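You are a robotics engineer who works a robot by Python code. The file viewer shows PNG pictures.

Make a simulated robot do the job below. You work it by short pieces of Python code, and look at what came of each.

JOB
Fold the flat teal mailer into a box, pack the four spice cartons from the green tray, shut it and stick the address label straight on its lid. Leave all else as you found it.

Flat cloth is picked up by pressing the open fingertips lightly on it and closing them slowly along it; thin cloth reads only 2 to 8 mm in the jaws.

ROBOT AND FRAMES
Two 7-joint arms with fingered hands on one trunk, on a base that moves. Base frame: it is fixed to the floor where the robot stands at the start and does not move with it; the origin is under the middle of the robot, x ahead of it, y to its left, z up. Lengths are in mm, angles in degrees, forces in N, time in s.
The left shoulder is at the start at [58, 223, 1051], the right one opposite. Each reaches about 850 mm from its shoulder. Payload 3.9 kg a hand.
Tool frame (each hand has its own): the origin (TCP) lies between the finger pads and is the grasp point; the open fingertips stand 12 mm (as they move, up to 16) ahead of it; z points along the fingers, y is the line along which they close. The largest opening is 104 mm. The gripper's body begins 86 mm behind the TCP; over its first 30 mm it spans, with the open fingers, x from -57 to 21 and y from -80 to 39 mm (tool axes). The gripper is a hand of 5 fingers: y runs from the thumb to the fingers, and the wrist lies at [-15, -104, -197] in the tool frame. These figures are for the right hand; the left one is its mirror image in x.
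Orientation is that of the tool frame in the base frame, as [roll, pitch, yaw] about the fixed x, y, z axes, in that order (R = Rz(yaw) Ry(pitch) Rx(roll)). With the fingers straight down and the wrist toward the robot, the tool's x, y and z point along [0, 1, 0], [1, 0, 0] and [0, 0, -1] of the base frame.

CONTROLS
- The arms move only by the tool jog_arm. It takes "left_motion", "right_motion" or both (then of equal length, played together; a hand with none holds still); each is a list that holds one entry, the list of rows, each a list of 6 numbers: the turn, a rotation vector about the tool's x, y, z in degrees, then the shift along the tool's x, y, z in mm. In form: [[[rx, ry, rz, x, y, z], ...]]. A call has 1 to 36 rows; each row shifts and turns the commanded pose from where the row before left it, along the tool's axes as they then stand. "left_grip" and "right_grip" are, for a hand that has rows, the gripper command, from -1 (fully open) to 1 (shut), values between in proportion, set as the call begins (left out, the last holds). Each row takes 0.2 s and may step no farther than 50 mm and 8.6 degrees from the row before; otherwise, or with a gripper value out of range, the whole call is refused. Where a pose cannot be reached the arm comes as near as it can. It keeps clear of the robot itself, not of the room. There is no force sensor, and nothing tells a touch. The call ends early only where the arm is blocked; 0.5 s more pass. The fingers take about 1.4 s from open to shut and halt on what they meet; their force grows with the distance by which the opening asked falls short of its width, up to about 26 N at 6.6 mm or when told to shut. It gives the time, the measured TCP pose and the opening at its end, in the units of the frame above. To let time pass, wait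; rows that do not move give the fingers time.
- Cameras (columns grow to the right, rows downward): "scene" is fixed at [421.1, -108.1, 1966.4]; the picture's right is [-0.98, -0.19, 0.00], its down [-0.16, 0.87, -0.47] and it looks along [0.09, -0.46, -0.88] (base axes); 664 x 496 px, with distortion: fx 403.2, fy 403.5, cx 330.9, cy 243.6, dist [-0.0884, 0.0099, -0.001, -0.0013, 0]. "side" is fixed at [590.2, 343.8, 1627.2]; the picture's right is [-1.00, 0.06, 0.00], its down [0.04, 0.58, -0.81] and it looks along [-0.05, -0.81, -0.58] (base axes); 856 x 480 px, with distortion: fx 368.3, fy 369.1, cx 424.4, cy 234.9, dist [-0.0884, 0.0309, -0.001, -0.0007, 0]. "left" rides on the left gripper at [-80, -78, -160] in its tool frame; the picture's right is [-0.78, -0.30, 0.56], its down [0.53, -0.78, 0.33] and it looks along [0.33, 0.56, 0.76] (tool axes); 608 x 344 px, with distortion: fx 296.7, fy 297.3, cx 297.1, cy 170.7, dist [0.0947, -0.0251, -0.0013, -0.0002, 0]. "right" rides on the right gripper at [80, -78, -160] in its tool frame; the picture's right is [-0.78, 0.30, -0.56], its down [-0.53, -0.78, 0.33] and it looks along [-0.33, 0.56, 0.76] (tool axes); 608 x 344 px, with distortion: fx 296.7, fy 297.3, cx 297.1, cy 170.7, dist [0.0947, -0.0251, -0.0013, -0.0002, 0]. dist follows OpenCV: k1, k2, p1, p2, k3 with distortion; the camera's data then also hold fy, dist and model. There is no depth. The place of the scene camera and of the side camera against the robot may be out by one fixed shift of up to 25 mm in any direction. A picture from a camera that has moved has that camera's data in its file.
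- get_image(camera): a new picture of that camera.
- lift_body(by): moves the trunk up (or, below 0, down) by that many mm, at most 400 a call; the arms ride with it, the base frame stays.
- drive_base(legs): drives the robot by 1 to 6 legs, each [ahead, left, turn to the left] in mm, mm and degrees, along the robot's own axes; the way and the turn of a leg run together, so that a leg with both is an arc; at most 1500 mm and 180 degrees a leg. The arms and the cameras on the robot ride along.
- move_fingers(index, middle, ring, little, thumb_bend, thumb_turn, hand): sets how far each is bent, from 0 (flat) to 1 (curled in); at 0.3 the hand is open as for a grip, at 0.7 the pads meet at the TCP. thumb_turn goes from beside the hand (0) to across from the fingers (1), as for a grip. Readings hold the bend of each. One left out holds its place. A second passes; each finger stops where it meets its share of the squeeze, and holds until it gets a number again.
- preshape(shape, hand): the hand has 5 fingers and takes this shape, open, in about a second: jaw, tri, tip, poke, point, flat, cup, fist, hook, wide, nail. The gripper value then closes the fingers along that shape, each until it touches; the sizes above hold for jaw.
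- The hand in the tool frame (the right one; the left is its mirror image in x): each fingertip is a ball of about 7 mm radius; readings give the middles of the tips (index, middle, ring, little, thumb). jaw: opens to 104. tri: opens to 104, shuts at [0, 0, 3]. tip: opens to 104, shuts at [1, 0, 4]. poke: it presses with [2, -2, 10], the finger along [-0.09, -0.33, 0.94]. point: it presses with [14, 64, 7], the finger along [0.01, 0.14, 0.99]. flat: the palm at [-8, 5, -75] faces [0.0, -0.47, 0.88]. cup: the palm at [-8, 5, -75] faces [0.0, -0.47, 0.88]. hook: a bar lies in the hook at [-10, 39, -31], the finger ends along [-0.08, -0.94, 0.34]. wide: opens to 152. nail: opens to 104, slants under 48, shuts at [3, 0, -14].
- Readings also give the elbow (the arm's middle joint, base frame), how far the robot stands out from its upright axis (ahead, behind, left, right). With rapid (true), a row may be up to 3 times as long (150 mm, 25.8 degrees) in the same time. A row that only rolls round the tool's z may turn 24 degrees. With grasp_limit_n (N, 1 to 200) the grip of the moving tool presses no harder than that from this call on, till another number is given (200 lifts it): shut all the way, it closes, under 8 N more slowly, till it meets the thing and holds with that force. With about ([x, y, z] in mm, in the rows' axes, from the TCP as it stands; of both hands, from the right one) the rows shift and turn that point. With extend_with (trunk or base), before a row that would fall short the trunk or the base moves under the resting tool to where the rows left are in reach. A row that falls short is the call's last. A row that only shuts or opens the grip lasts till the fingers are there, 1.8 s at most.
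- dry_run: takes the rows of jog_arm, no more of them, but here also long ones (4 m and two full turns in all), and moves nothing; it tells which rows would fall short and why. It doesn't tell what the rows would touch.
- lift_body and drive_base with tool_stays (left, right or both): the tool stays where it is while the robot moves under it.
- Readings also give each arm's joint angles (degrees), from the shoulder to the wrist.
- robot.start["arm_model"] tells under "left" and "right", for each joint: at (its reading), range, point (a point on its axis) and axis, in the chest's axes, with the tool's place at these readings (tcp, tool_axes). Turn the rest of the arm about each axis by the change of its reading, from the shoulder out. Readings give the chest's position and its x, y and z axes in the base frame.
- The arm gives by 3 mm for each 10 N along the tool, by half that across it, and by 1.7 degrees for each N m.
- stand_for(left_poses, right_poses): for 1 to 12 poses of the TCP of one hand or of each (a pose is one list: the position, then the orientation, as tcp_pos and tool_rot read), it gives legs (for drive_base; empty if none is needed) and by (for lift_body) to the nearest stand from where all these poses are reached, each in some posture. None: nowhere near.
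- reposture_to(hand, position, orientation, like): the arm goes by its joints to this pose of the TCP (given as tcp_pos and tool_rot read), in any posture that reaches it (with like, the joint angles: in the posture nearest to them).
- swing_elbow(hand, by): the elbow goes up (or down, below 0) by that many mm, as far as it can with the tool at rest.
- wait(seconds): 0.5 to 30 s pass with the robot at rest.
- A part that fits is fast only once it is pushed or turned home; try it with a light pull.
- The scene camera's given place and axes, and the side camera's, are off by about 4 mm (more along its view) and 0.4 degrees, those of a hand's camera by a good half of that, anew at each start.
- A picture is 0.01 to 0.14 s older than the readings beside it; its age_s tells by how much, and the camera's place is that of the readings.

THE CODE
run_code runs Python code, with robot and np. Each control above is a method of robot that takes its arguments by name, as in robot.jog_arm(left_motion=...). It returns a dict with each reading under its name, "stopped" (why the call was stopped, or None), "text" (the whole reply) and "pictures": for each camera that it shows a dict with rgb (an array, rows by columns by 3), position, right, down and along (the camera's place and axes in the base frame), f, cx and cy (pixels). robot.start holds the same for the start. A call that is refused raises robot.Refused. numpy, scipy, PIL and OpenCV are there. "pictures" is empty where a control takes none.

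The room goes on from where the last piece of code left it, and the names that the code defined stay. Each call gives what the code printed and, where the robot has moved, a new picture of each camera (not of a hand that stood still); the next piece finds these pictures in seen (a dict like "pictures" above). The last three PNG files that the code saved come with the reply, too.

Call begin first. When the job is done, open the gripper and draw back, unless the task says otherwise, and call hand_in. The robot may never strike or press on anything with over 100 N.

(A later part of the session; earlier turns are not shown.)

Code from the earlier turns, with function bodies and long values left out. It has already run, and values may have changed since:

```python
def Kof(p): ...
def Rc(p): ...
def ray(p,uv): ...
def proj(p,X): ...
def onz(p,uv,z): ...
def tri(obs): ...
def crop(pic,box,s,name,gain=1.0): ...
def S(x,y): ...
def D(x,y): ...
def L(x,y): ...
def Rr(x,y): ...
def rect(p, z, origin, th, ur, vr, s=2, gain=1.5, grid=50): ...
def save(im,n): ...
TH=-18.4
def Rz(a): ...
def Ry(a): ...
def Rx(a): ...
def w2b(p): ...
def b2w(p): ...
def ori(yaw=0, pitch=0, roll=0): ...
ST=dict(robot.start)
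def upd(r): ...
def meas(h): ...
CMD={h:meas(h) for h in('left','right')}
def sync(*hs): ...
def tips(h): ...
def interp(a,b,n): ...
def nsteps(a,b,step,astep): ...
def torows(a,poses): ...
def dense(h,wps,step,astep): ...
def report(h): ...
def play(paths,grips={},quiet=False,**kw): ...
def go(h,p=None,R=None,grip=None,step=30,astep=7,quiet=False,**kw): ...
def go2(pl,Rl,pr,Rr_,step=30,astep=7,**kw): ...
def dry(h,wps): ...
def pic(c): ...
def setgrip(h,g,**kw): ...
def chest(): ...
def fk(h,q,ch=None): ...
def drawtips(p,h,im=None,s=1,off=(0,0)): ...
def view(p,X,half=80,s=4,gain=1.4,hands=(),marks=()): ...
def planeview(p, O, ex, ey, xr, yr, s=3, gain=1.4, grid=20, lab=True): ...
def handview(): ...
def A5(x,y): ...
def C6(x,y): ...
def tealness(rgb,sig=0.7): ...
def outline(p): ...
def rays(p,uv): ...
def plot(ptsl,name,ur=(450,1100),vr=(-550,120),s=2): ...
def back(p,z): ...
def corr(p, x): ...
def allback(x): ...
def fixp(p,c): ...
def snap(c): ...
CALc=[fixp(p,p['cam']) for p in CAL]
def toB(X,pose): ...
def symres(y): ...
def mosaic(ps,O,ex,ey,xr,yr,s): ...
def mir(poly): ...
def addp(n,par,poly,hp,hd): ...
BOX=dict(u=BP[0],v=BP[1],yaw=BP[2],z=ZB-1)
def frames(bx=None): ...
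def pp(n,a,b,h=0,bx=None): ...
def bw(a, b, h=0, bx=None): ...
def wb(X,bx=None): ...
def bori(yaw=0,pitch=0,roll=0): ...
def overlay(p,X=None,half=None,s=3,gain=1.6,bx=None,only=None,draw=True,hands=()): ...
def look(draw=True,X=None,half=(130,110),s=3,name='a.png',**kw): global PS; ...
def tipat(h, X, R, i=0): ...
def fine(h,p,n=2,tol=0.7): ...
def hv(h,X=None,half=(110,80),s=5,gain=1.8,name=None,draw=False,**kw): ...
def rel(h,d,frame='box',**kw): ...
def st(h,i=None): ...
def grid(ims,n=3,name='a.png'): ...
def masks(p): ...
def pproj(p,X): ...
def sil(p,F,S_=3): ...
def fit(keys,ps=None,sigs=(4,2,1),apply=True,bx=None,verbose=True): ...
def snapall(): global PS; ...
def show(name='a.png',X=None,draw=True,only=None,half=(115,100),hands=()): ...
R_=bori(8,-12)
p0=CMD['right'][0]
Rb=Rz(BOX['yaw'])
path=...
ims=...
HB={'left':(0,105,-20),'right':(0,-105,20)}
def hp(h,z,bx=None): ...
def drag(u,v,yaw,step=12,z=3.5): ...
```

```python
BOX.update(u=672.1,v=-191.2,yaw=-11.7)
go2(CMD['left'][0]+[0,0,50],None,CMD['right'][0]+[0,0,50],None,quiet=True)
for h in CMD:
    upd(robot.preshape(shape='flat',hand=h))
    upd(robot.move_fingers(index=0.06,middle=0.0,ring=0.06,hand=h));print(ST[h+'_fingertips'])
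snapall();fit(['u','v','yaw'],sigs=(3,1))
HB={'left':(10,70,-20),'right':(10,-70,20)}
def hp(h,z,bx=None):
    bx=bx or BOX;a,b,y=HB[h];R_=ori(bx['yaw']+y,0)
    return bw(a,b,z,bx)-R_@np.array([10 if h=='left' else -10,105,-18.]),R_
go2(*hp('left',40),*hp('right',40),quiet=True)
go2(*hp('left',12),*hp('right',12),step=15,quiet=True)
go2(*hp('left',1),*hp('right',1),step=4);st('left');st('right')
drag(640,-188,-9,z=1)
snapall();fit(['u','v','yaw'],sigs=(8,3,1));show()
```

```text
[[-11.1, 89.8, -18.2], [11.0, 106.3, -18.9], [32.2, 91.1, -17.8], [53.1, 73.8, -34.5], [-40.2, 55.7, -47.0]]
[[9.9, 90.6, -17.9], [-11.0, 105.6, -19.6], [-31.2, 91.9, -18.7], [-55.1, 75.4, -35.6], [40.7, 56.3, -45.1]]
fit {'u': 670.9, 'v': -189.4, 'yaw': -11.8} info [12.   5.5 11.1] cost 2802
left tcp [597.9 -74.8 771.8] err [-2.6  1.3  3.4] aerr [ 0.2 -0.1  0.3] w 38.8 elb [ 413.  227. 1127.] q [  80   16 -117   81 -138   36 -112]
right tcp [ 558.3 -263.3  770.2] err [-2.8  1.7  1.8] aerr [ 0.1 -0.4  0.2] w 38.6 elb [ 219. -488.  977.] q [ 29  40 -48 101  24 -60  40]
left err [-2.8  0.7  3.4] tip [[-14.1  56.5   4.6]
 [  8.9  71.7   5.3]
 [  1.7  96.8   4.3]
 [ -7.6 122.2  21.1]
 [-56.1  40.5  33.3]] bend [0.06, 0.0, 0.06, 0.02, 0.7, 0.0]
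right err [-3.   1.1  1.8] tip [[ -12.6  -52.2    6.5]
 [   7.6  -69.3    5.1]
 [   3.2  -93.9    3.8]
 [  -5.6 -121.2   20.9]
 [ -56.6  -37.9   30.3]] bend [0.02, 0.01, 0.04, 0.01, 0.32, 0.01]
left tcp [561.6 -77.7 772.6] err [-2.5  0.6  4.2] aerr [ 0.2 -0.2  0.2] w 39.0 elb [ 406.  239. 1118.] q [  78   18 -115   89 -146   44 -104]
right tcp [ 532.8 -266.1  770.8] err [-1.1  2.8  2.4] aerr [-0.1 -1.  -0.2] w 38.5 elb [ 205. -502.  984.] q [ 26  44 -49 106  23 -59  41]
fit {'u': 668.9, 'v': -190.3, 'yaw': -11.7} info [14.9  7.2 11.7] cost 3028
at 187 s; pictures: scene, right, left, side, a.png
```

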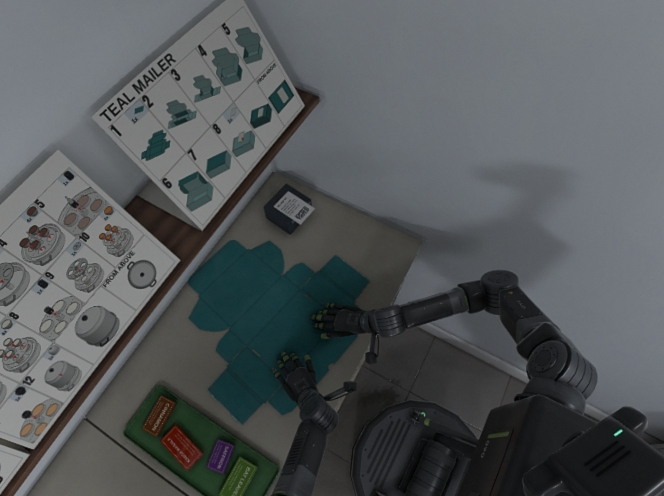

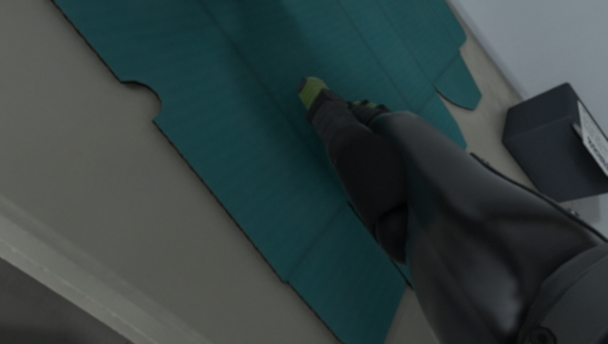

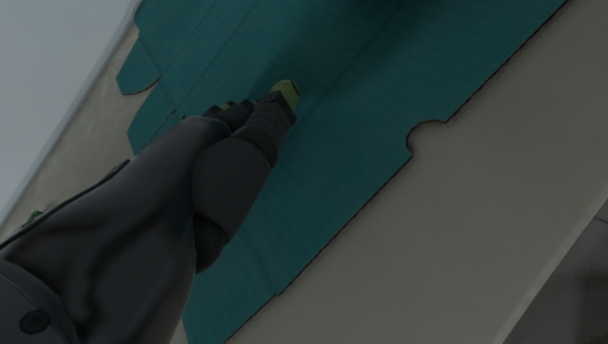

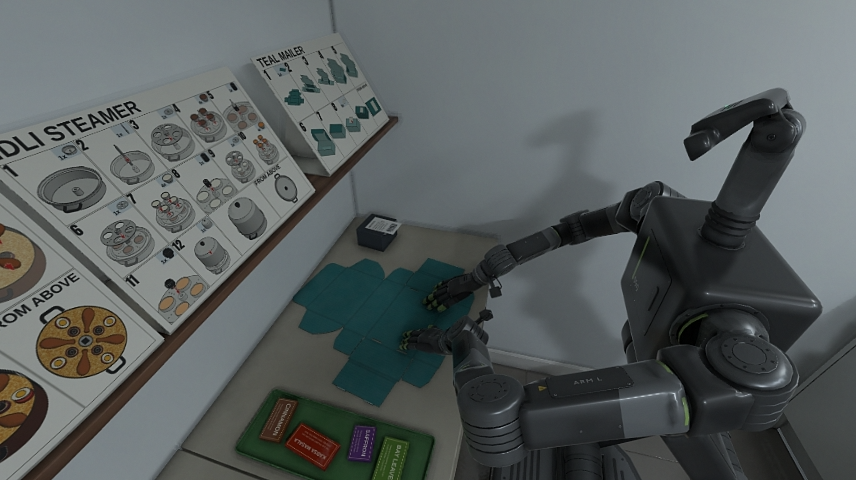

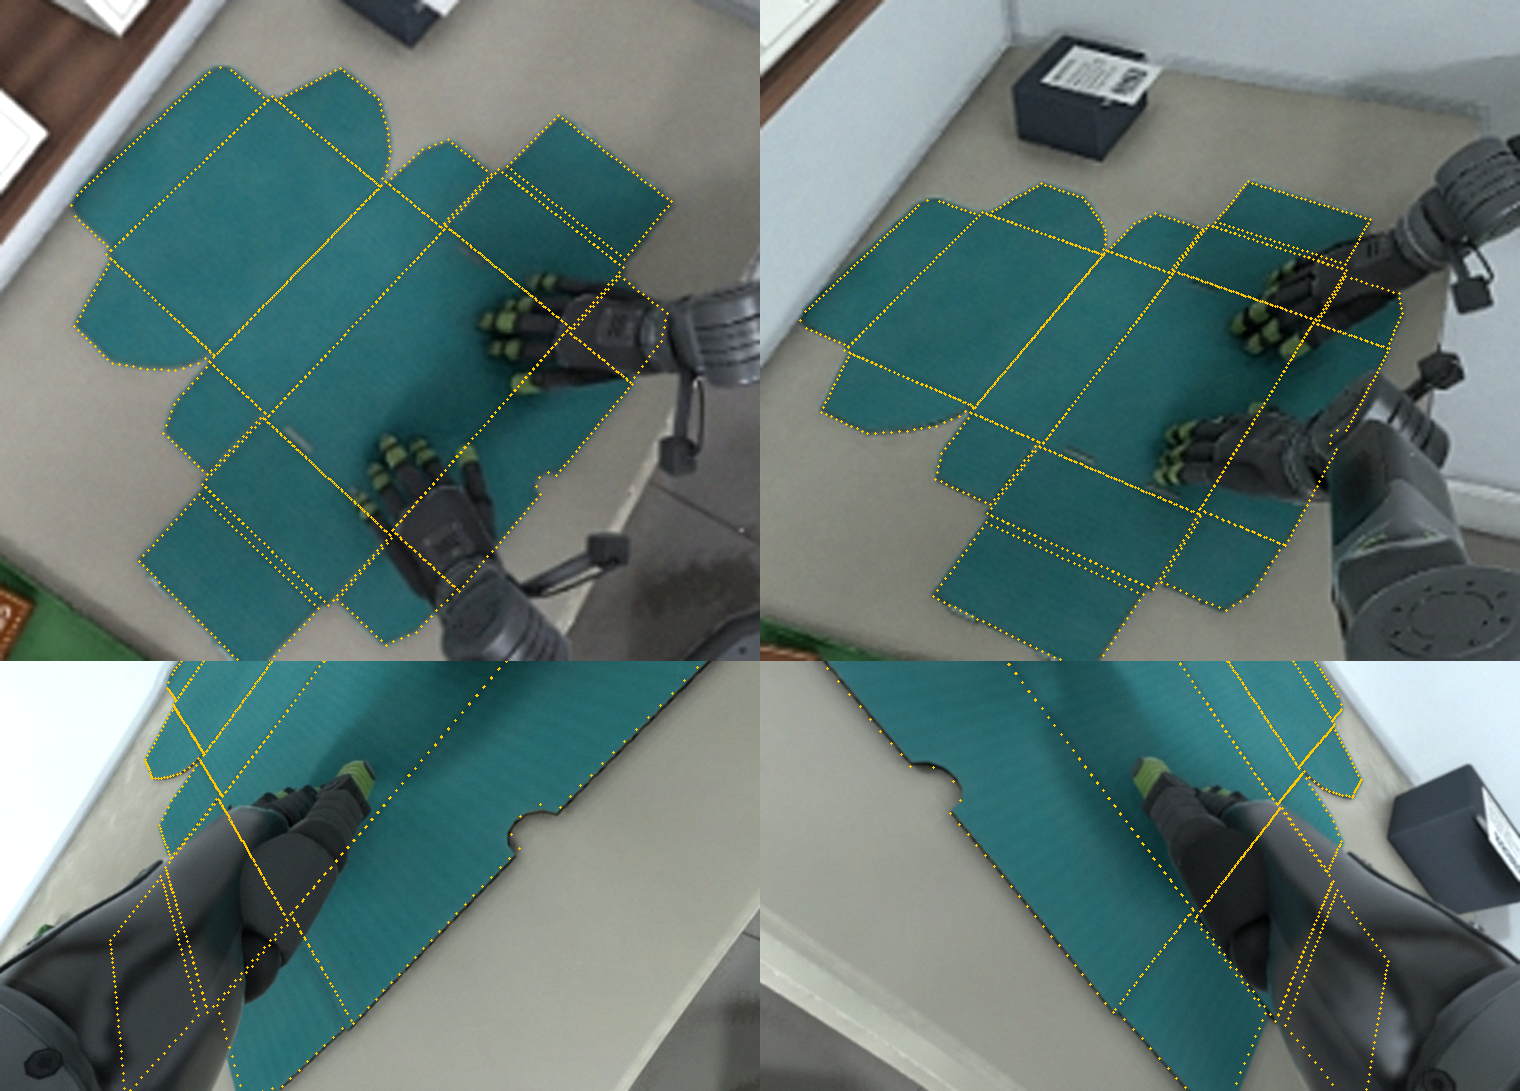

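```python
go2(CMD['left'][0]+[0,0,70],None,CMD['right'][0]+[0,0,70],None,quiet=True)
def pointer(h,b=None):
    upd(robot.preshape(shape='point',hand=h))
    kw={} if b is None else dict(index=b)
    upd(robot.move_fingers(thumb_bend=0.7,thumb_turn=0.0,hand=h,**kw));print(h,ST[h+'_fingertips'])
for h in CMD: pointer(h)
HB={'left':(92,240,-5),'right':(92,-240,10)}
def hp(h,z,bx=None):
    bx=bx or BOX;a,b,y=HB[h];R_=ori(bx['yaw']+y,8)
    return tipat(h,bw(a,b,z,bx),R_),R_
for h in HB: dry(h,[hp(h,40),hp(h,3)])
```

```text
left [[-13.7, 62.7, -0.4], [8.4, -6.6, -57.5], [24.7, -9.8, -62.8], [36.1, -9.8, -65.7], [-50.1, -3.4, -10.0]]
right [[13.1, 57.3, 2.9], [-9.8, -6.3, -57.6], [-24.3, -10.0, -63.3], [-37.0, -9.4, -65.8], [53.0, -2.0, -11.8]]
every row is in reach
left fingertips at the last pose, as now bent (base frame): [[773.0, -229.0, 792.0], [723.0, -166.0, 838.0], [729.0, -150.0, 843.0], [735.0, -140.0, 846.0], [688.0, -250.0, 826.0]]
every row is in reach
right fingertips at the last pose, as now bent (base frame): [[532.0, -644.0, 788.0], [457.0, -641.0, 840.0], [449.0, -653.0, 844.0], [444.0, -665.0, 847.0], [489.0, -586.0, 795.0]]
at 193 s; pictures: scene, right, left, side
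```

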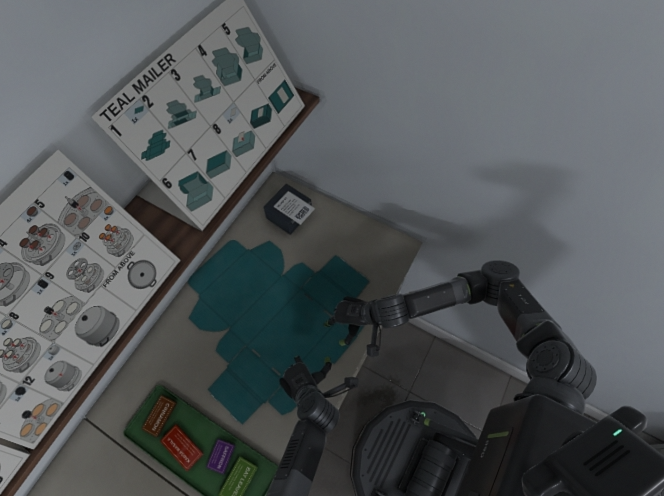

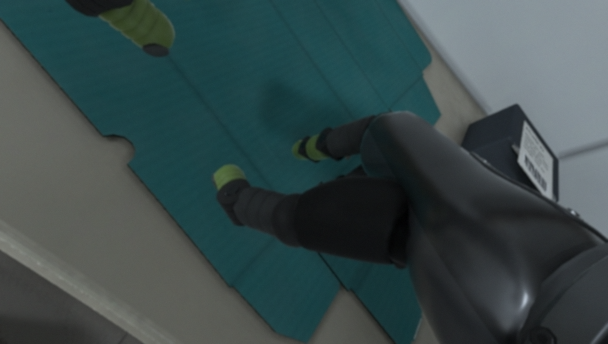

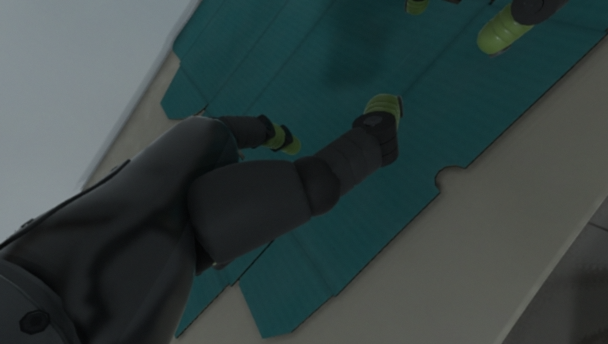

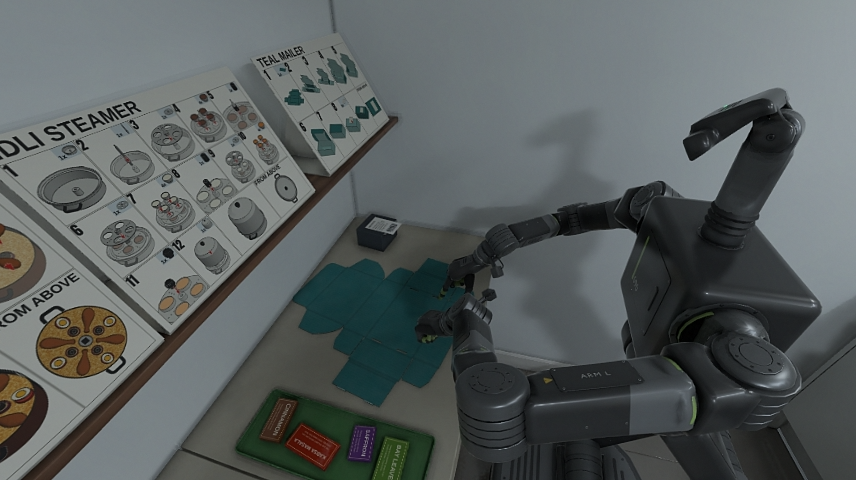

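```python
go2(CMD['left'][0]+[0,30,30],None,CMD['right'][0]+[0,-30,30],None,quiet=True)
h='right'
upd(robot.preshape(shape='flat',hand=h));upd(robot.wait(seconds=0.5))
FB={}
for b in(0,0.1,0.2,0.3,0.4,0.5,0.6,0.7,0.8,0.9,1.0):
    upd(robot.move_fingers(index=b,middle=b,ring=b,little=b,hand=h));FB[b]=np.array(ST[h+'_fingertips']);print(b,ST[h+'_fingertips'],ST[h+'_bend'])
upd(robot.move_fingers(index=0.3,hand=h))
for tb,tt in((0,0),(0.3,0),(1,0),(0,0.5),(0.3,0.5),(0,1),(0.15,1),(0.3,1),(0.5,1)):
    upd(robot.move_fingers(thumb_bend=tb,thumb_turn=tt,hand=h));upd(robot.wait(seconds=0.5));print(tb,tt,ST[h+'_fingertips'][4],ST[h+'_bend'][4:])
```

```text
0 [[11.9, 96.2, -24.7], [-10.3, 106.8, -20.3], [-33.5, 97.8, -23.6], [-54.8, 74.3, -36.3], [41.0, 55.7, -47.2]] [0.0, 0.0, 0.0, 0.01, 0.71, 0.0]
0.1 [[9.8, 86.9, -14.4], [-10.9, 91.6, -8.1], [-30.6, 86.5, -13.3], [-52.9, 70.2, -28.5], [41.0, 55.7, -47.2]] [0.1, 0.1, 0.1, 0.1, 0.75, 0.06]
0.2 [[8.1, 73.8, -3.7], [-10.8, 75.7, 0.5], [-29.2, 72.4, -5.3], [-50.2, 62.3, -22.6], [41.0, 55.7, -47.2]] [0.2, 0.2, 0.2, 0.21, 0.75, 0.17]
0.3 [[5.5, 58.9, 3.5], [-11.0, 59.2, 3.9], [-26.6, 59.5, 0.2], [-47.0, 53.3, -18.2], [41.0, 55.7, -47.2]] [0.3, 0.3, 0.3, 0.35, 0.35, 0.24]
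0.4 [[6.3, 60.5, 1.4], [-11.1, 45.3, 4.0], [-26.0, 46.4, -0.2], [-47.2, 43.5, -12.0], [41.0, 55.7, -47.2]] [0.29, 0.4, 0.4, 0.43, 0.35, 0.24]
0.5 [[5.2, 36.0, 5.1], [-11.7, 34.1, 3.4], [-27.3, 33.7, 0.1], [-48.7, 42.5, -14.0], [41.0, 55.7, -47.2]] [0.47, 0.5, 0.5, 0.42, 0.35, 0.24]
0.6 [[5.8, 20.7, 3.9], [-10.8, 21.1, 4.3], [-26.6, 20.1, -0.4], [-51.8, 29.2, -10.4], [41.0, 55.7, -47.2]] [0.6, 0.59, 0.6, 0.52, 0.74, 0.11]
0.7 [[5.6, 7.9, 3.8], [-11.5, 7.1, 3.9], [-27.4, 9.0, 0.1], [-49.3, 7.4, -12.9], [41.0, 55.7, -47.2]] [0.69, 0.7, 0.7, 0.7, 0.74, 0.11]
0.8 [[5.3, -5.7, -4.0], [-10.0, -9.2, -15.0], [-25.0, -11.5, -18.1], [-42.0, -8.2, -25.7], [41.0, 55.7, -47.2]] [0.75, 0.8, 0.79, 0.78, 0.74, 0.11]
0.9 [[3.7, -15.1, -21.9], [-9.4, -14.1, -37.7], [-24.1, -17.4, -41.3], [-37.8, -17.2, -45.3], [41.0, 55.7, -47.2]] [0.83, 0.9, 0.89, 0.88, 0.74, 0.11]
1.0 [[3.9, -16.4, -41.3], [-8.5, -8.1, -56.5], [-24.4, -11.0, -61.4], [-37.8, -13.3, -64.5], [41.0, 55.7, -47.2]] [0.91, 1.0, 1.0, 0.98, 0.74, 0.11]
0 0 [107.2, -44.5, -88.9] [0.05, 0.0]
0.3 0 [108.0, -27.5, -80.3] [0.29, 0.01]
1 0 [43.4, 40.8, -48.4] [1.0, 0.4]
0 0.5 [71.9, -73.3, -32.3] [0.01, 0.49]
0.3 0.5 [72.1, -55.2, -21.0] [0.3, 0.5]
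0 1 [3.2, -76.8, -6.1] [0.05, 0.94]
0.15 1 [0.5, -71.2, -3.6] [0.22, 0.96]
0.3 1 [0.3, -60.1, 1.9] [0.3, 0.97]
0.5 1 [0.0, -34.4, 3.0] [0.46, 1.0]
at 224 s; pictures: scene, right, left, side
```

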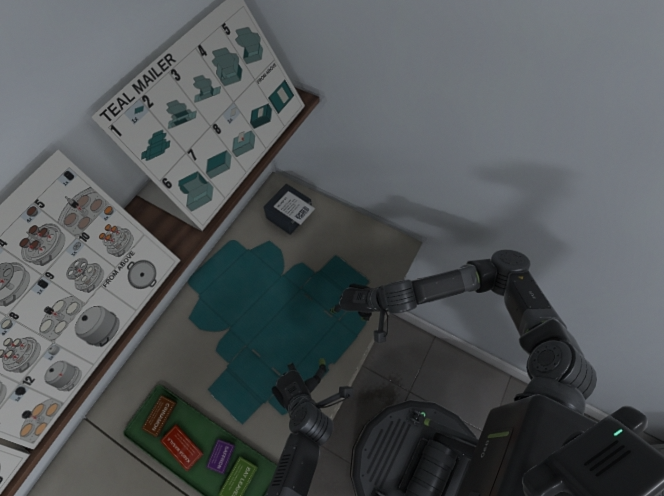

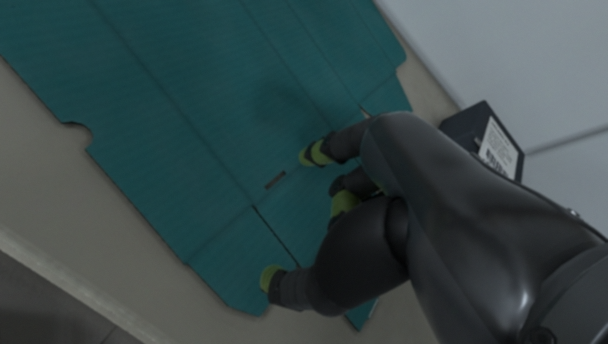

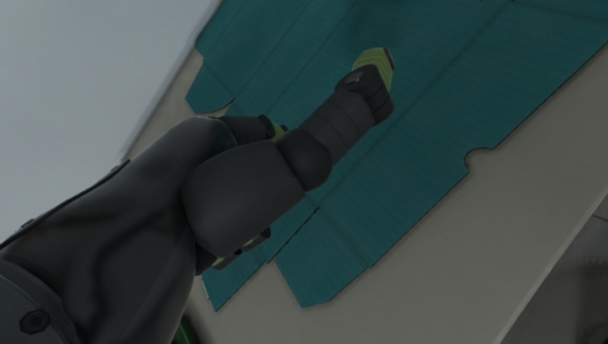

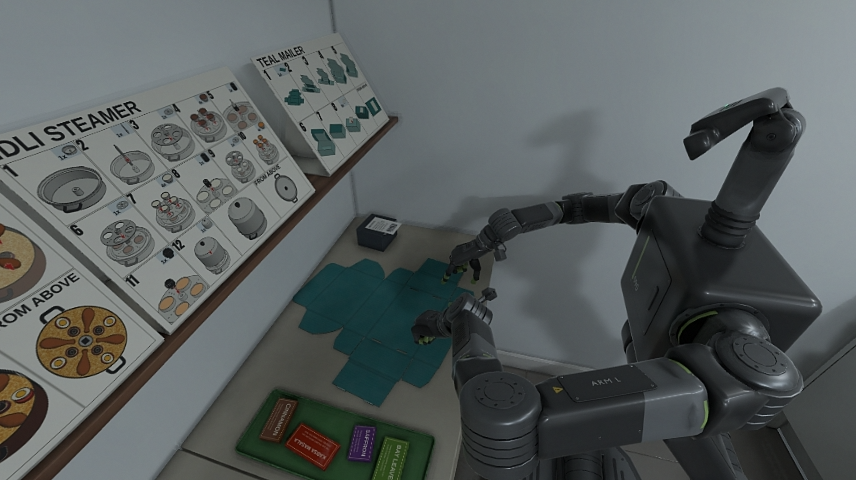

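```python
def W(s=0.6): upd(robot.wait(seconds=s))
def fingers(h,i=None,m=None,r=None,l=None,tb=None,tt=None,w=0.8):
    kw={k:v for k,v in dict(index=i,middle=m,ring=r,little=l,thumb_bend=tb,thumb_turn=tt).items() if v is not None}
    upd(robot.move_fingers(hand=h,**kw))
    if w: W(w)
def pointer(h,b=0.28):
    upd(robot.preshape(shape='flat',hand=h));W(0.8)
    fingers(h,b,1,1,1,w=1.2);print(h,ST[h+'_fingertips'])
for h in CMD: pointer(h)
go2(*hp('left',60),*hp('right',60))
go2(*hp('left',10),*hp('right',10),step=15,quiet=True)
go2(*hp('left',0.5),*hp('right',0.5),step=4);st('left',0);st('right',0)
drag(620,-186,-7,z=0.5,step=8)
BOX['u']+=10
snapall();fit(['u','v','yaw'],sigs=(8,3,1));show()
```

```text
left [[-5.7, 57.9, 3.1], [9.5, -4.2, -3.6], [24.8, -9.4, -9.7], [44.6, -4.6, -20.1], [-41.3, 55.6, -47.2]]
right [[6.8, 61.1, 2.5], [-10.2, -6.9, -8.5], [-24.9, -12.3, -11.7], [-43.2, -4.7, -23.7], [39.9, 56.3, -46.7]]
left tcp [750.7  49.2 842. ] err [-2.9  0.8  2.5] aerr [ 0.   0.  -0.1] w 45.8 elb [ 407.  265. 1154.] q [  84   22 -113   62 -122   27 -127]
right tcp [ 648.2 -447.4  839.5] err [-1.1  1.6  0.1] aerr [-0.1  0.1  0.1] w 44.3 elb [ 221. -538. 1036.] q [ 36  52 -39  85  40 -48  27]
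left tcp [751.9  49.5 783.6] err [-1.6  1.1  3.6] aerr [ 0.1 -0.1 -0. ] w 45.7 elb [ 405.  242. 1113.] q [  77   18 -114   52 -125   21 -127]
right tcp [ 648.8 -448.3  779.9] err [-0.5  0.6  0. ] aerr [-0.1  0.   0.1] w 44.3 elb [ 223. -517. 1011.] q [ 33  47 -40  78  37 -40  26]
left err [-1.8  0.8  3.6] tip [ 91.  241.1   3.8] bend [0.3, 1.0, 1.0, 1.0, 0.34, 0.16]
right err [-0.6  0.5  0. ] tip [  91.3 -239.4    0.5] bend [0.28, 1.0, 1.0, 1.0, 0.34, 0.19]
left tcp [681.2  59.8 783.8] err [-2.8  1.2  3.4] aerr [-0.1 -0.5  0. ] w 44.5 elb [ 379.  302. 1108.] q [  74   30 -107   77 -152   37 -103]
right tcp [ 620.2 -444.5  780.2] err [-1.5  0.9  0.3] aerr [ 0.  -0.1  0.1] w 43.4 elb [ 203. -533. 1021.] q [ 29  52 -40  83  41 -38  23]
fit {'u': 664.6, 'v': -185.5, 'yaw': -13.8} info [15.4 12.2 20.7] cost 5451
at 239 s; pictures: scene, right, left, side, a.png
```

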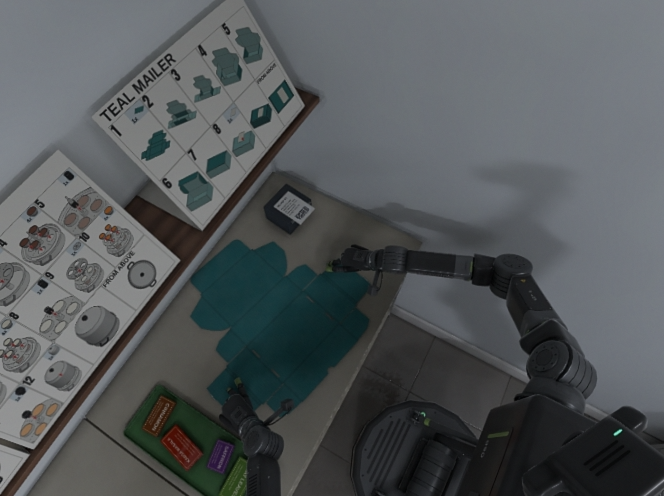

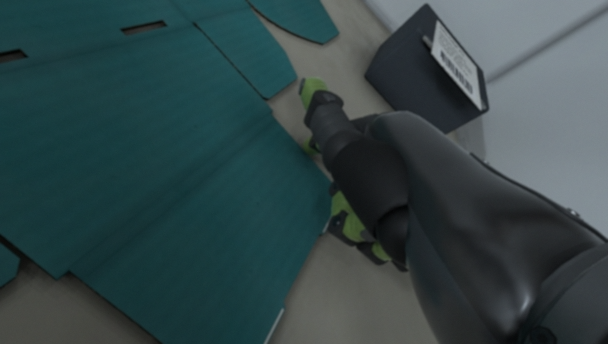

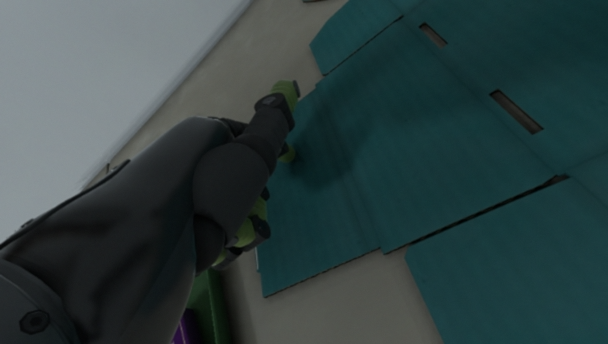

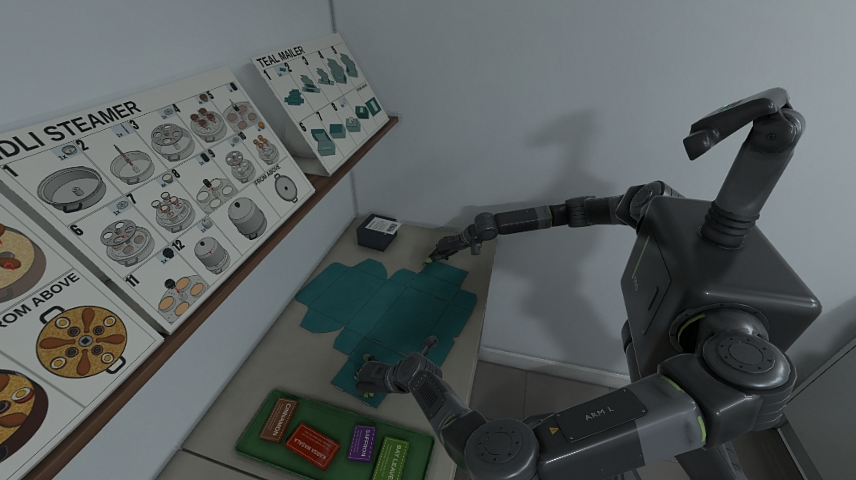

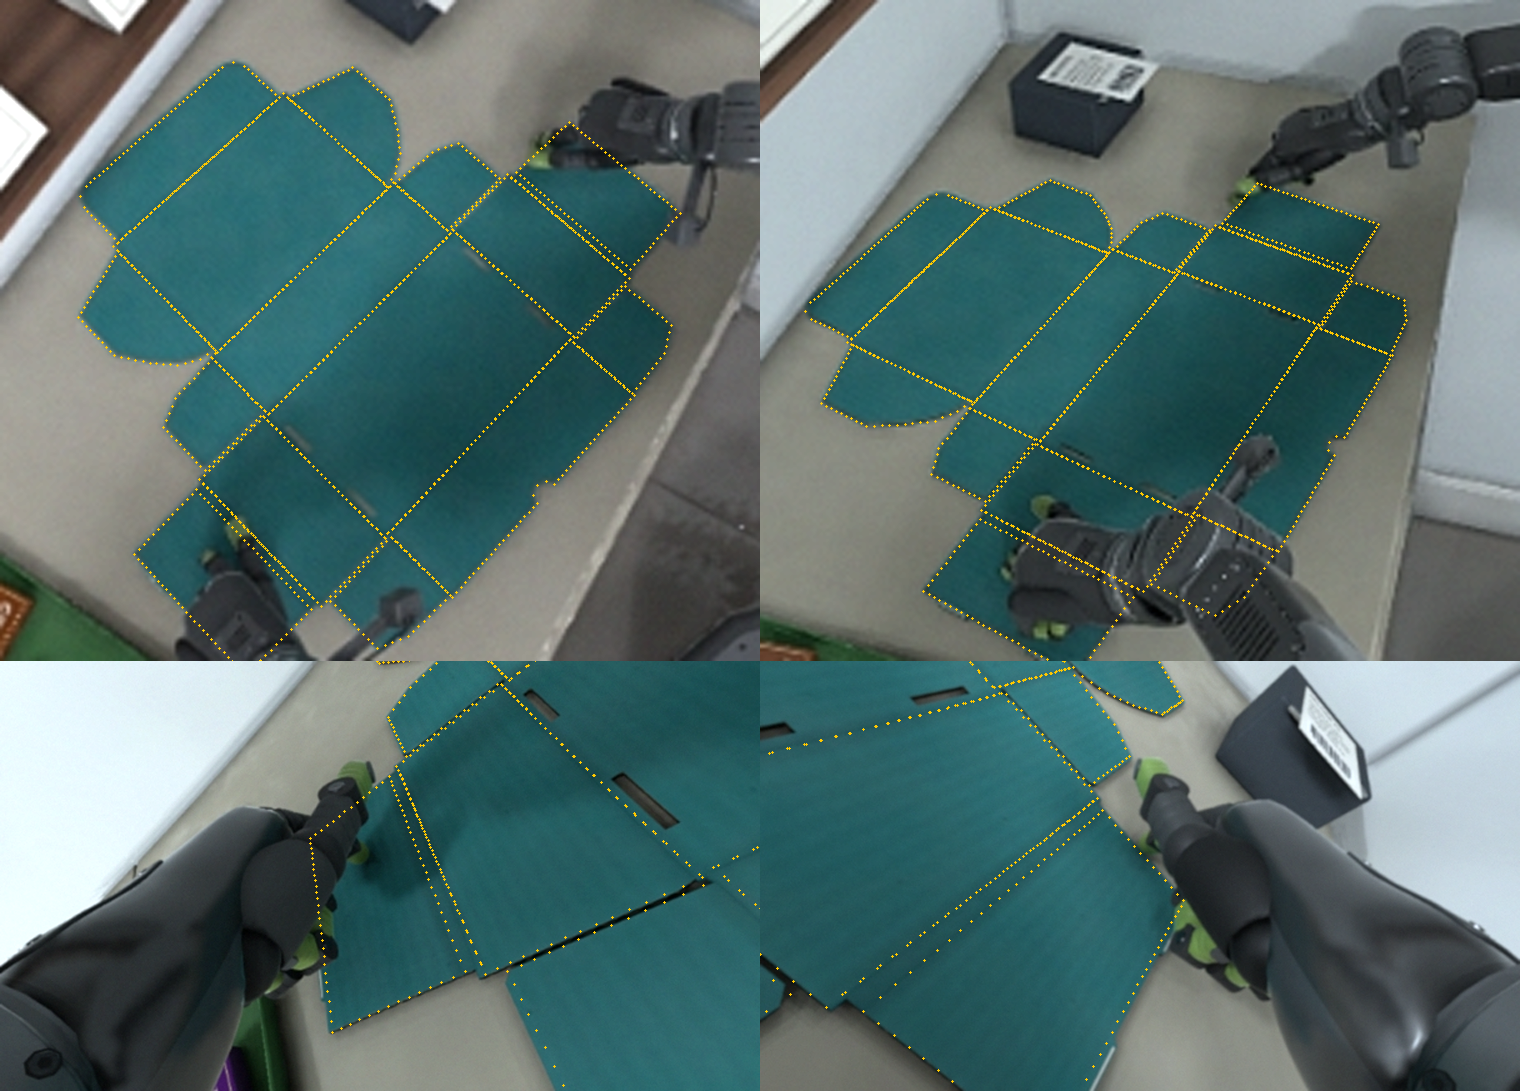

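```python
go2(CMD['left'][0]+[0,0,60],None,CMD['right'][0]+[0,0,60],None,quiet=True)
for h in CMD:
    for k in range(2):
        fingers(h,None,1,1,1,w=0.5);print(h,ST[h+'_fingertips'],ST[h+'_bend'])
```

```text
left [[-6.3, 60.5, 1.9], [9.4, -6.9, -56.6], [25.3, -10.9, -62.7], [37.9, -11.8, -67.4], [-41.3, 55.6, -47.2]] [0.28, 1.0, 1.0, 1.0, 0.34, 0.16]
left [[-6.3, 60.5, 1.9], [9.4, -6.9, -56.6], [25.3, -10.9, -62.7], [37.9, -11.8, -67.4], [-41.3, 55.6, -47.2]] [0.28, 1.0, 1.0, 1.0, 0.34, 0.16]
right [[6.8, 60.8, 1.9], [-9.7, -6.5, -57.4], [-24.7, -10.7, -62.9], [-38.6, -11.4, -67.0], [39.9, 56.3, -46.7]] [0.28, 1.0, 1.0, 1.0, 0.34, 0.19]
right [[6.8, 60.8, 1.9], [-9.7, -6.5, -57.4], [-24.7, -10.7, -62.9], [-38.6, -11.4, -67.0], [39.9, 56.3, -46.7]] [0.28, 1.0, 1.0, 1.0, 0.34, 0.19]
at 245 s; pictures: scene, right, left, side
```

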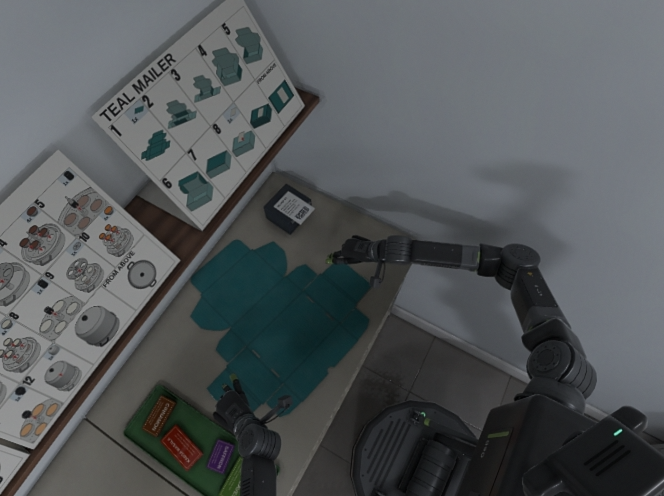

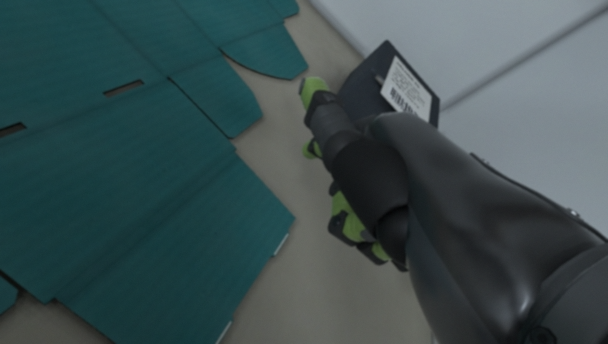

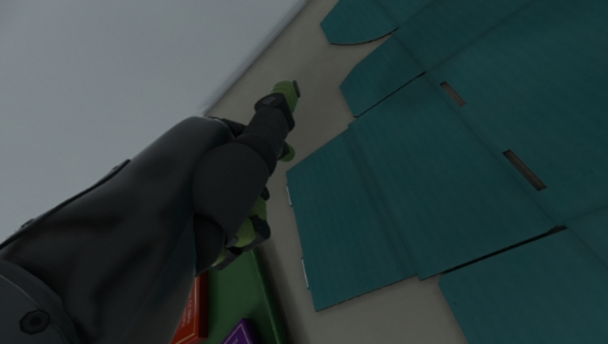

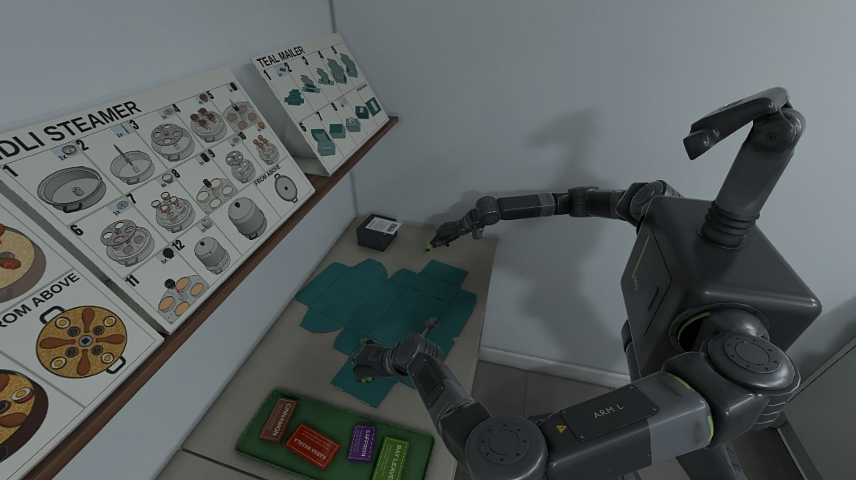

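```python
def pointer(h,b=0.28):
    upd(robot.preshape(shape='flat',hand=h));W(0.8)
    fingers(h,b,1,1,1,w=0.5);fingers(h,b,1,1,1,w=0.5);print(h,ST[h+'_fingertips'])
HB={'left':(88,240,-5),'right':(88,-240,10)}
go2(*hp('left',40),*hp('right',40),quiet=True)
go2(*hp('left',8),*hp('right',8),step=15,quiet=True)
for z in(5,3,1,-1,-3):
    go2(*hp('left',z),*hp('right',z),quiet=True);st('left',0);st('right',0)
```

```text
left err [-1.2  1.1  1.8] tip [ 86.8 241.1   7. ] bend [0.28, 1.0, 1.0, 1.0, 0.34, 0.16]
right err [-0.5  0.1  1. ] tip [  87.5 -239.8    6. ] bend [0.28, 1.0, 1.0, 1.0, 0.34, 0.19]
left err [-2.4  1.   4.8] tip [ 85.6 241.2   8.2] bend [0.28, 1.0, 1.0, 1.0, 0.34, 0.16]
right err [-0.8  1.1  0.7] tip [  87.2 -238.8    3.7] bend [0.28, 1.0, 1.0, 1.0, 0.34, 0.19]
left err [-2.7 -0.5  3.7] tip [ 85.3 239.7   4.9] bend [0.28, 1.0, 1.0, 1.0, 0.34, 0.16]
right err [-1.9  1.  -1.2] tip [  86.1 -238.9   -0.1] bend [0.28, 1.0, 1.0, 1.0, 0.34, 0.19]
left err [-3.2  0.   3.4] tip [ 84.8 240.2   2.8] bend [0.28, 1.0, 1.0, 1.0, 0.34, 0.16]
right err [-0.8  0.5  0.7] tip [  87.9 -240.8    1.1] bend [0.27, 1.0, 1.0, 1.0, 0.34, 0.19]
left err [-2.   0.   3.9] tip [ 86.  240.2   1.2] bend [0.28, 1.0, 1.0, 1.0, 0.34, 0.16]
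right err [-2.2  0.5  0.8] tip [  90.2 -238.    -0.3] bend [0.25, 1.0, 1.0, 1.0, 0.34, 0.19]
at 251 s; pictures: scene, right, left, side
```

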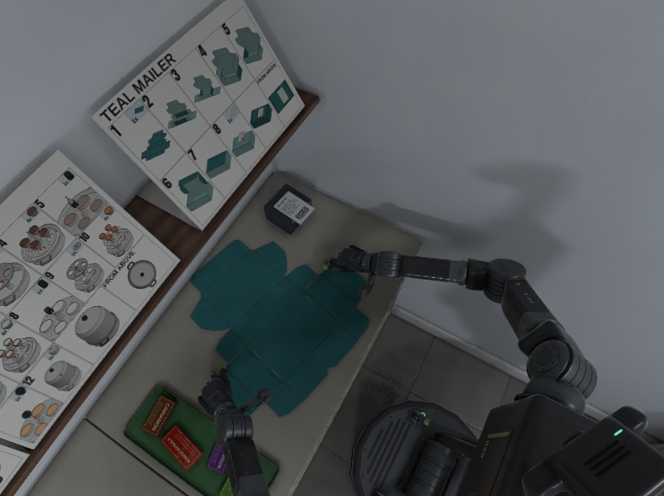

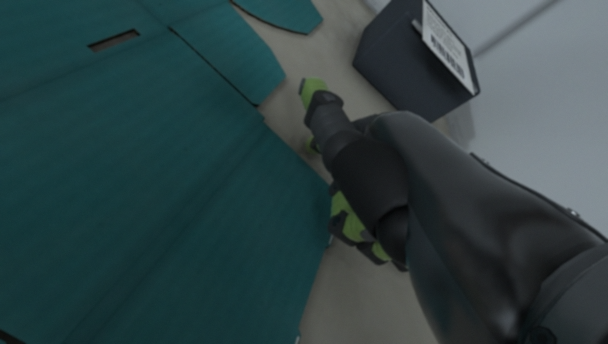

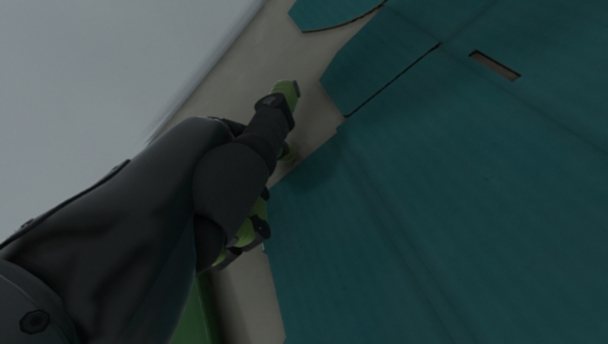

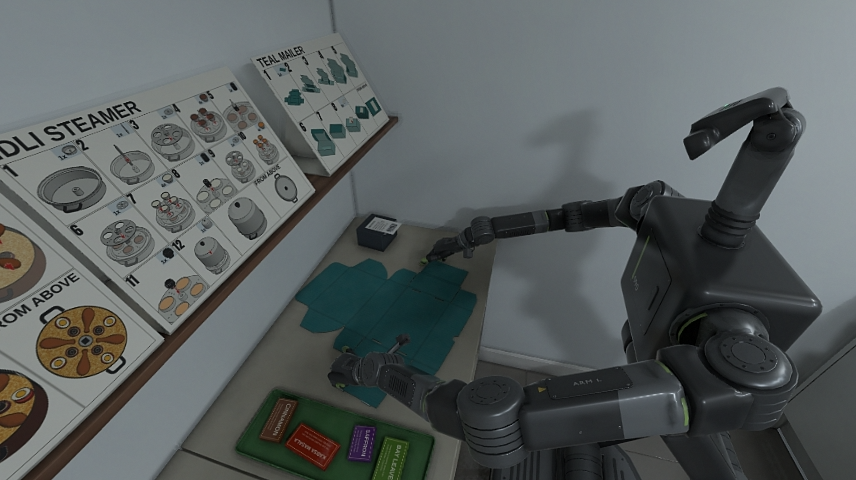

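```python
ZO={'left':-6,'right':-2.5}
def hp(h,z,bx=None):
    bx=bx or BOX;a,b,y=HB[h];R_=ori(bx['yaw']+y,8)
    return bw(a,b,z+ZO[h],bx)-R_@np.array([-6.3 if h=='left' else 6.8,60.6,1.9]),R_
go2(*hp('left',0),*hp('right',0),quiet=True);st('left',0);st('right',0)
drag(615,-186,-8,z=0,step=8);st('left',0);st('right',0)
BOX['u']+=8
snapall();fit(['u','v','yaw'],sigs=(8,3,1));show()
```

```text
left err [-2.8  0.8  4.5] tip [ 86.5 241.   -0.4] bend [0.28, 1.0, 1.0, 1.0, 0.34, 0.16]
right err [0.8 0.4 1.5] tip [  88.9 -238.    -0.1] bend [0.29, 1.0, 1.0, 1.0, 0.34, 0.19]
left tcp [676.6  61.9 776.7] err [-1.6  2.8  3.9] aerr [-0.3 -0.3  0.1] w 43.6 elb [ 375.  310. 1103.] q [  72   30 -105   77 -153   36 -105]
right tcp [ 607.7 -442.7  779.2] err [-1.   2.1  2.9] aerr [ 0.  -0.6 -0.3] w 47.8 elb [ 189. -542. 1025.] q [ 26  54 -40  87  37 -37  29]
left err [-2.   2.6  3.9] tip [ 89.1 240.8   0.1] bend [0.26, 1.0, 1.0, 1.0, 0.34, 0.16]
right err [-1.3  1.9  2.9] tip [  85.5 -244.3    0.7] bend [0.3, 1.0, 1.0, 1.0, 0.34, 0.19]
fit {'u': 622.7, 'v': -185.6, 'yaw': -8.4} info [16.3 10.3 20.1] cost 5711
at 254 s; pictures: scene, right, left, side, a.png
```

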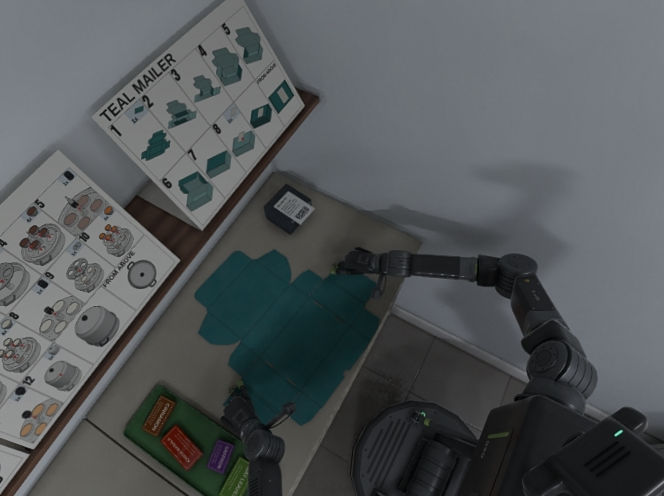

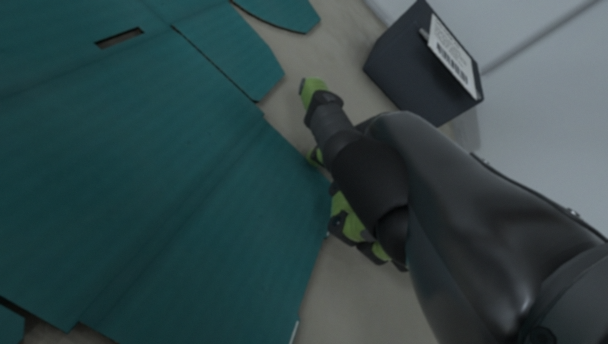

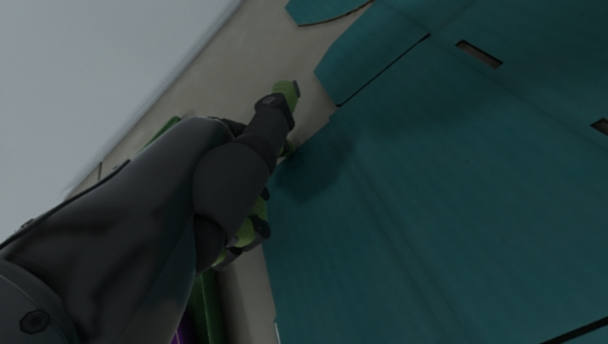

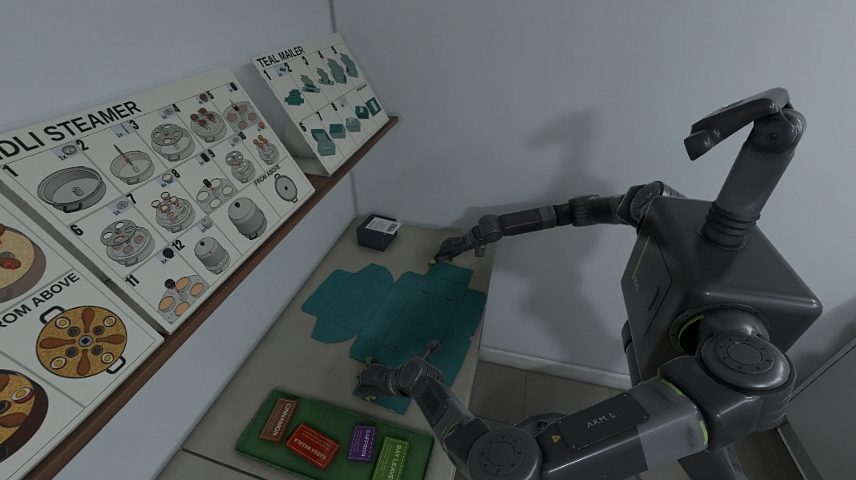

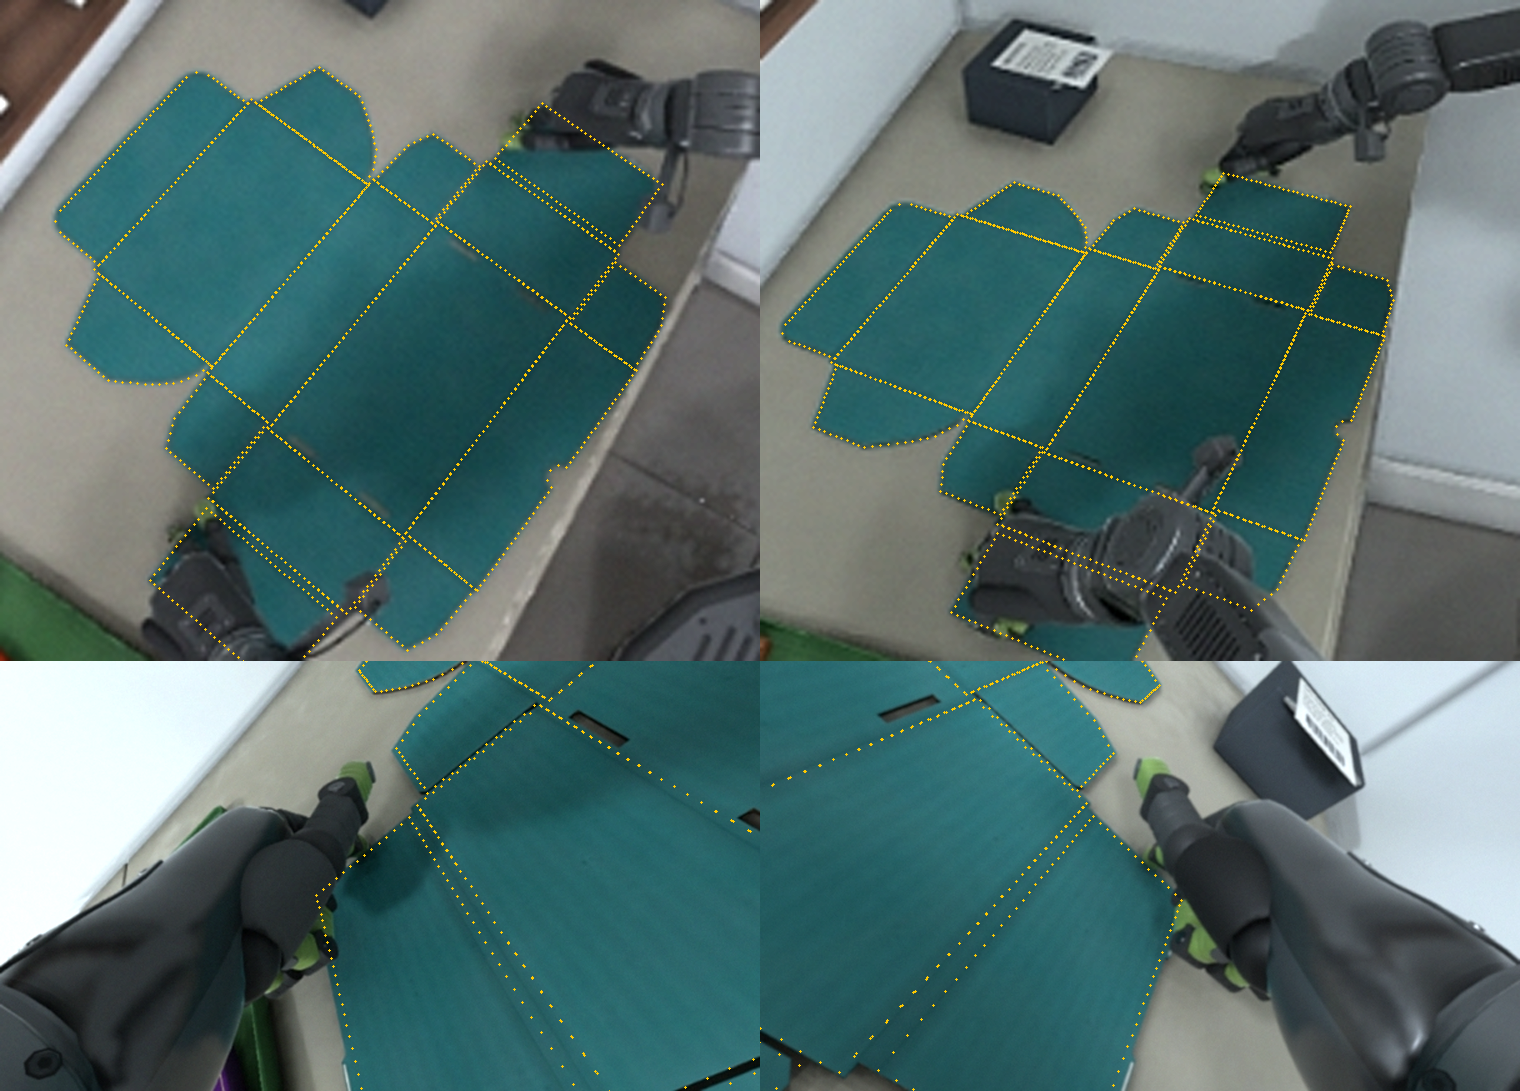

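```python
def drive(a,l,t=0,stay=None):
    kw={} if stay is None else dict(tool_stays=stay)
    r=upd(robot.drive_base(legs=[[a,l,t]],**kw));print('drive',r['stopped'],b2w([*ST['robot x, y, heading'][:2],0]),ST['robot x, y, heading'][2]-TH)
    sync()
go2(CMD['left'][0]+[6,0,15],None,CMD['right'][0]+[6,0,15],None,quiet=True)
drive(-60,45,0,'both')
for h in CMD: report(h)
HB={'left':(86,235,-12),'right':(86,-240,15)}
go2(*hp('left',15),*hp('right',15),quiet=True);go2(*hp('left',0),*hp('right',0),step=5,quiet=True);st('left',0);st('right',0)
drag(524,-178,-0.9,z=0,step=8);st('left',0);st('right',0)
BOX['u']+=6
snapall();fit(['u','v','yaw','F'],sigs=(6,3,1));show()
```

```text
drive None [ 16.8 -15.6   0. ] -0.8000000000000007
left tcp [681.5  58.3 791.2] err [0. 0. 0.] aerr [0. 0. 0.] w 44.8 elb [ 344.  276. 1108.] q [  75   16 -107   56 -137   31 -116]
right tcp [ 613.7 -444.7  791.4] err [0. 0. 0.] aerr [0. 0. 0.] w 44.6 elb [ 182. -477. 1033.] q [ 40  48 -44  66  54 -36   8]
left err [ 4.2 -0.   4.6] tip [ 88.1 235.2  -0.9] bend [0.3, 1.0, 1.0, 1.0, 0.34, 0.16]
right err [1.  1.5 2.8] tip [  84.2 -240.8   -1. ] bend [0.3, 1.0, 1.0, 1.0, 0.34, 0.19]
left tcp [557.2  77.1 772.7] err [ 0.9  1.9 -0.1] aerr [-0.1 -0.2 -0.1] w 42.3 elb [ 298.  366. 1079.] q [  66   33 -101   91 -162   48 -100]
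right tcp [ 549.2 -439.3  776.7] err [-0.2  1.3  0.4] aerr [ 0.  -0.1 -0.2] w 42.4 elb [ 136. -509. 1043.] q [ 31  57 -43  76  72 -31 -11]
left err [ 0.9  1.9 -0.1] tip [ 95.9 235.1   1.1] bend [0.23, 1.0, 1.0, 1.0, 0.34, 0.16]
right err [-0.2  1.3  0.4] tip [  89.6 -237.9    1.1] bend [0.28, 1.0, 1.0, 1.0, 0.34, 0.19]
fit {'u': 536.8, 'v': -179.1, 'yaw': -1.7, 'F': -19.8} info [20.1 12.4 25.8  1.5] cost 4687
at 263 s; pictures: scene, right, left, side, a.png
```

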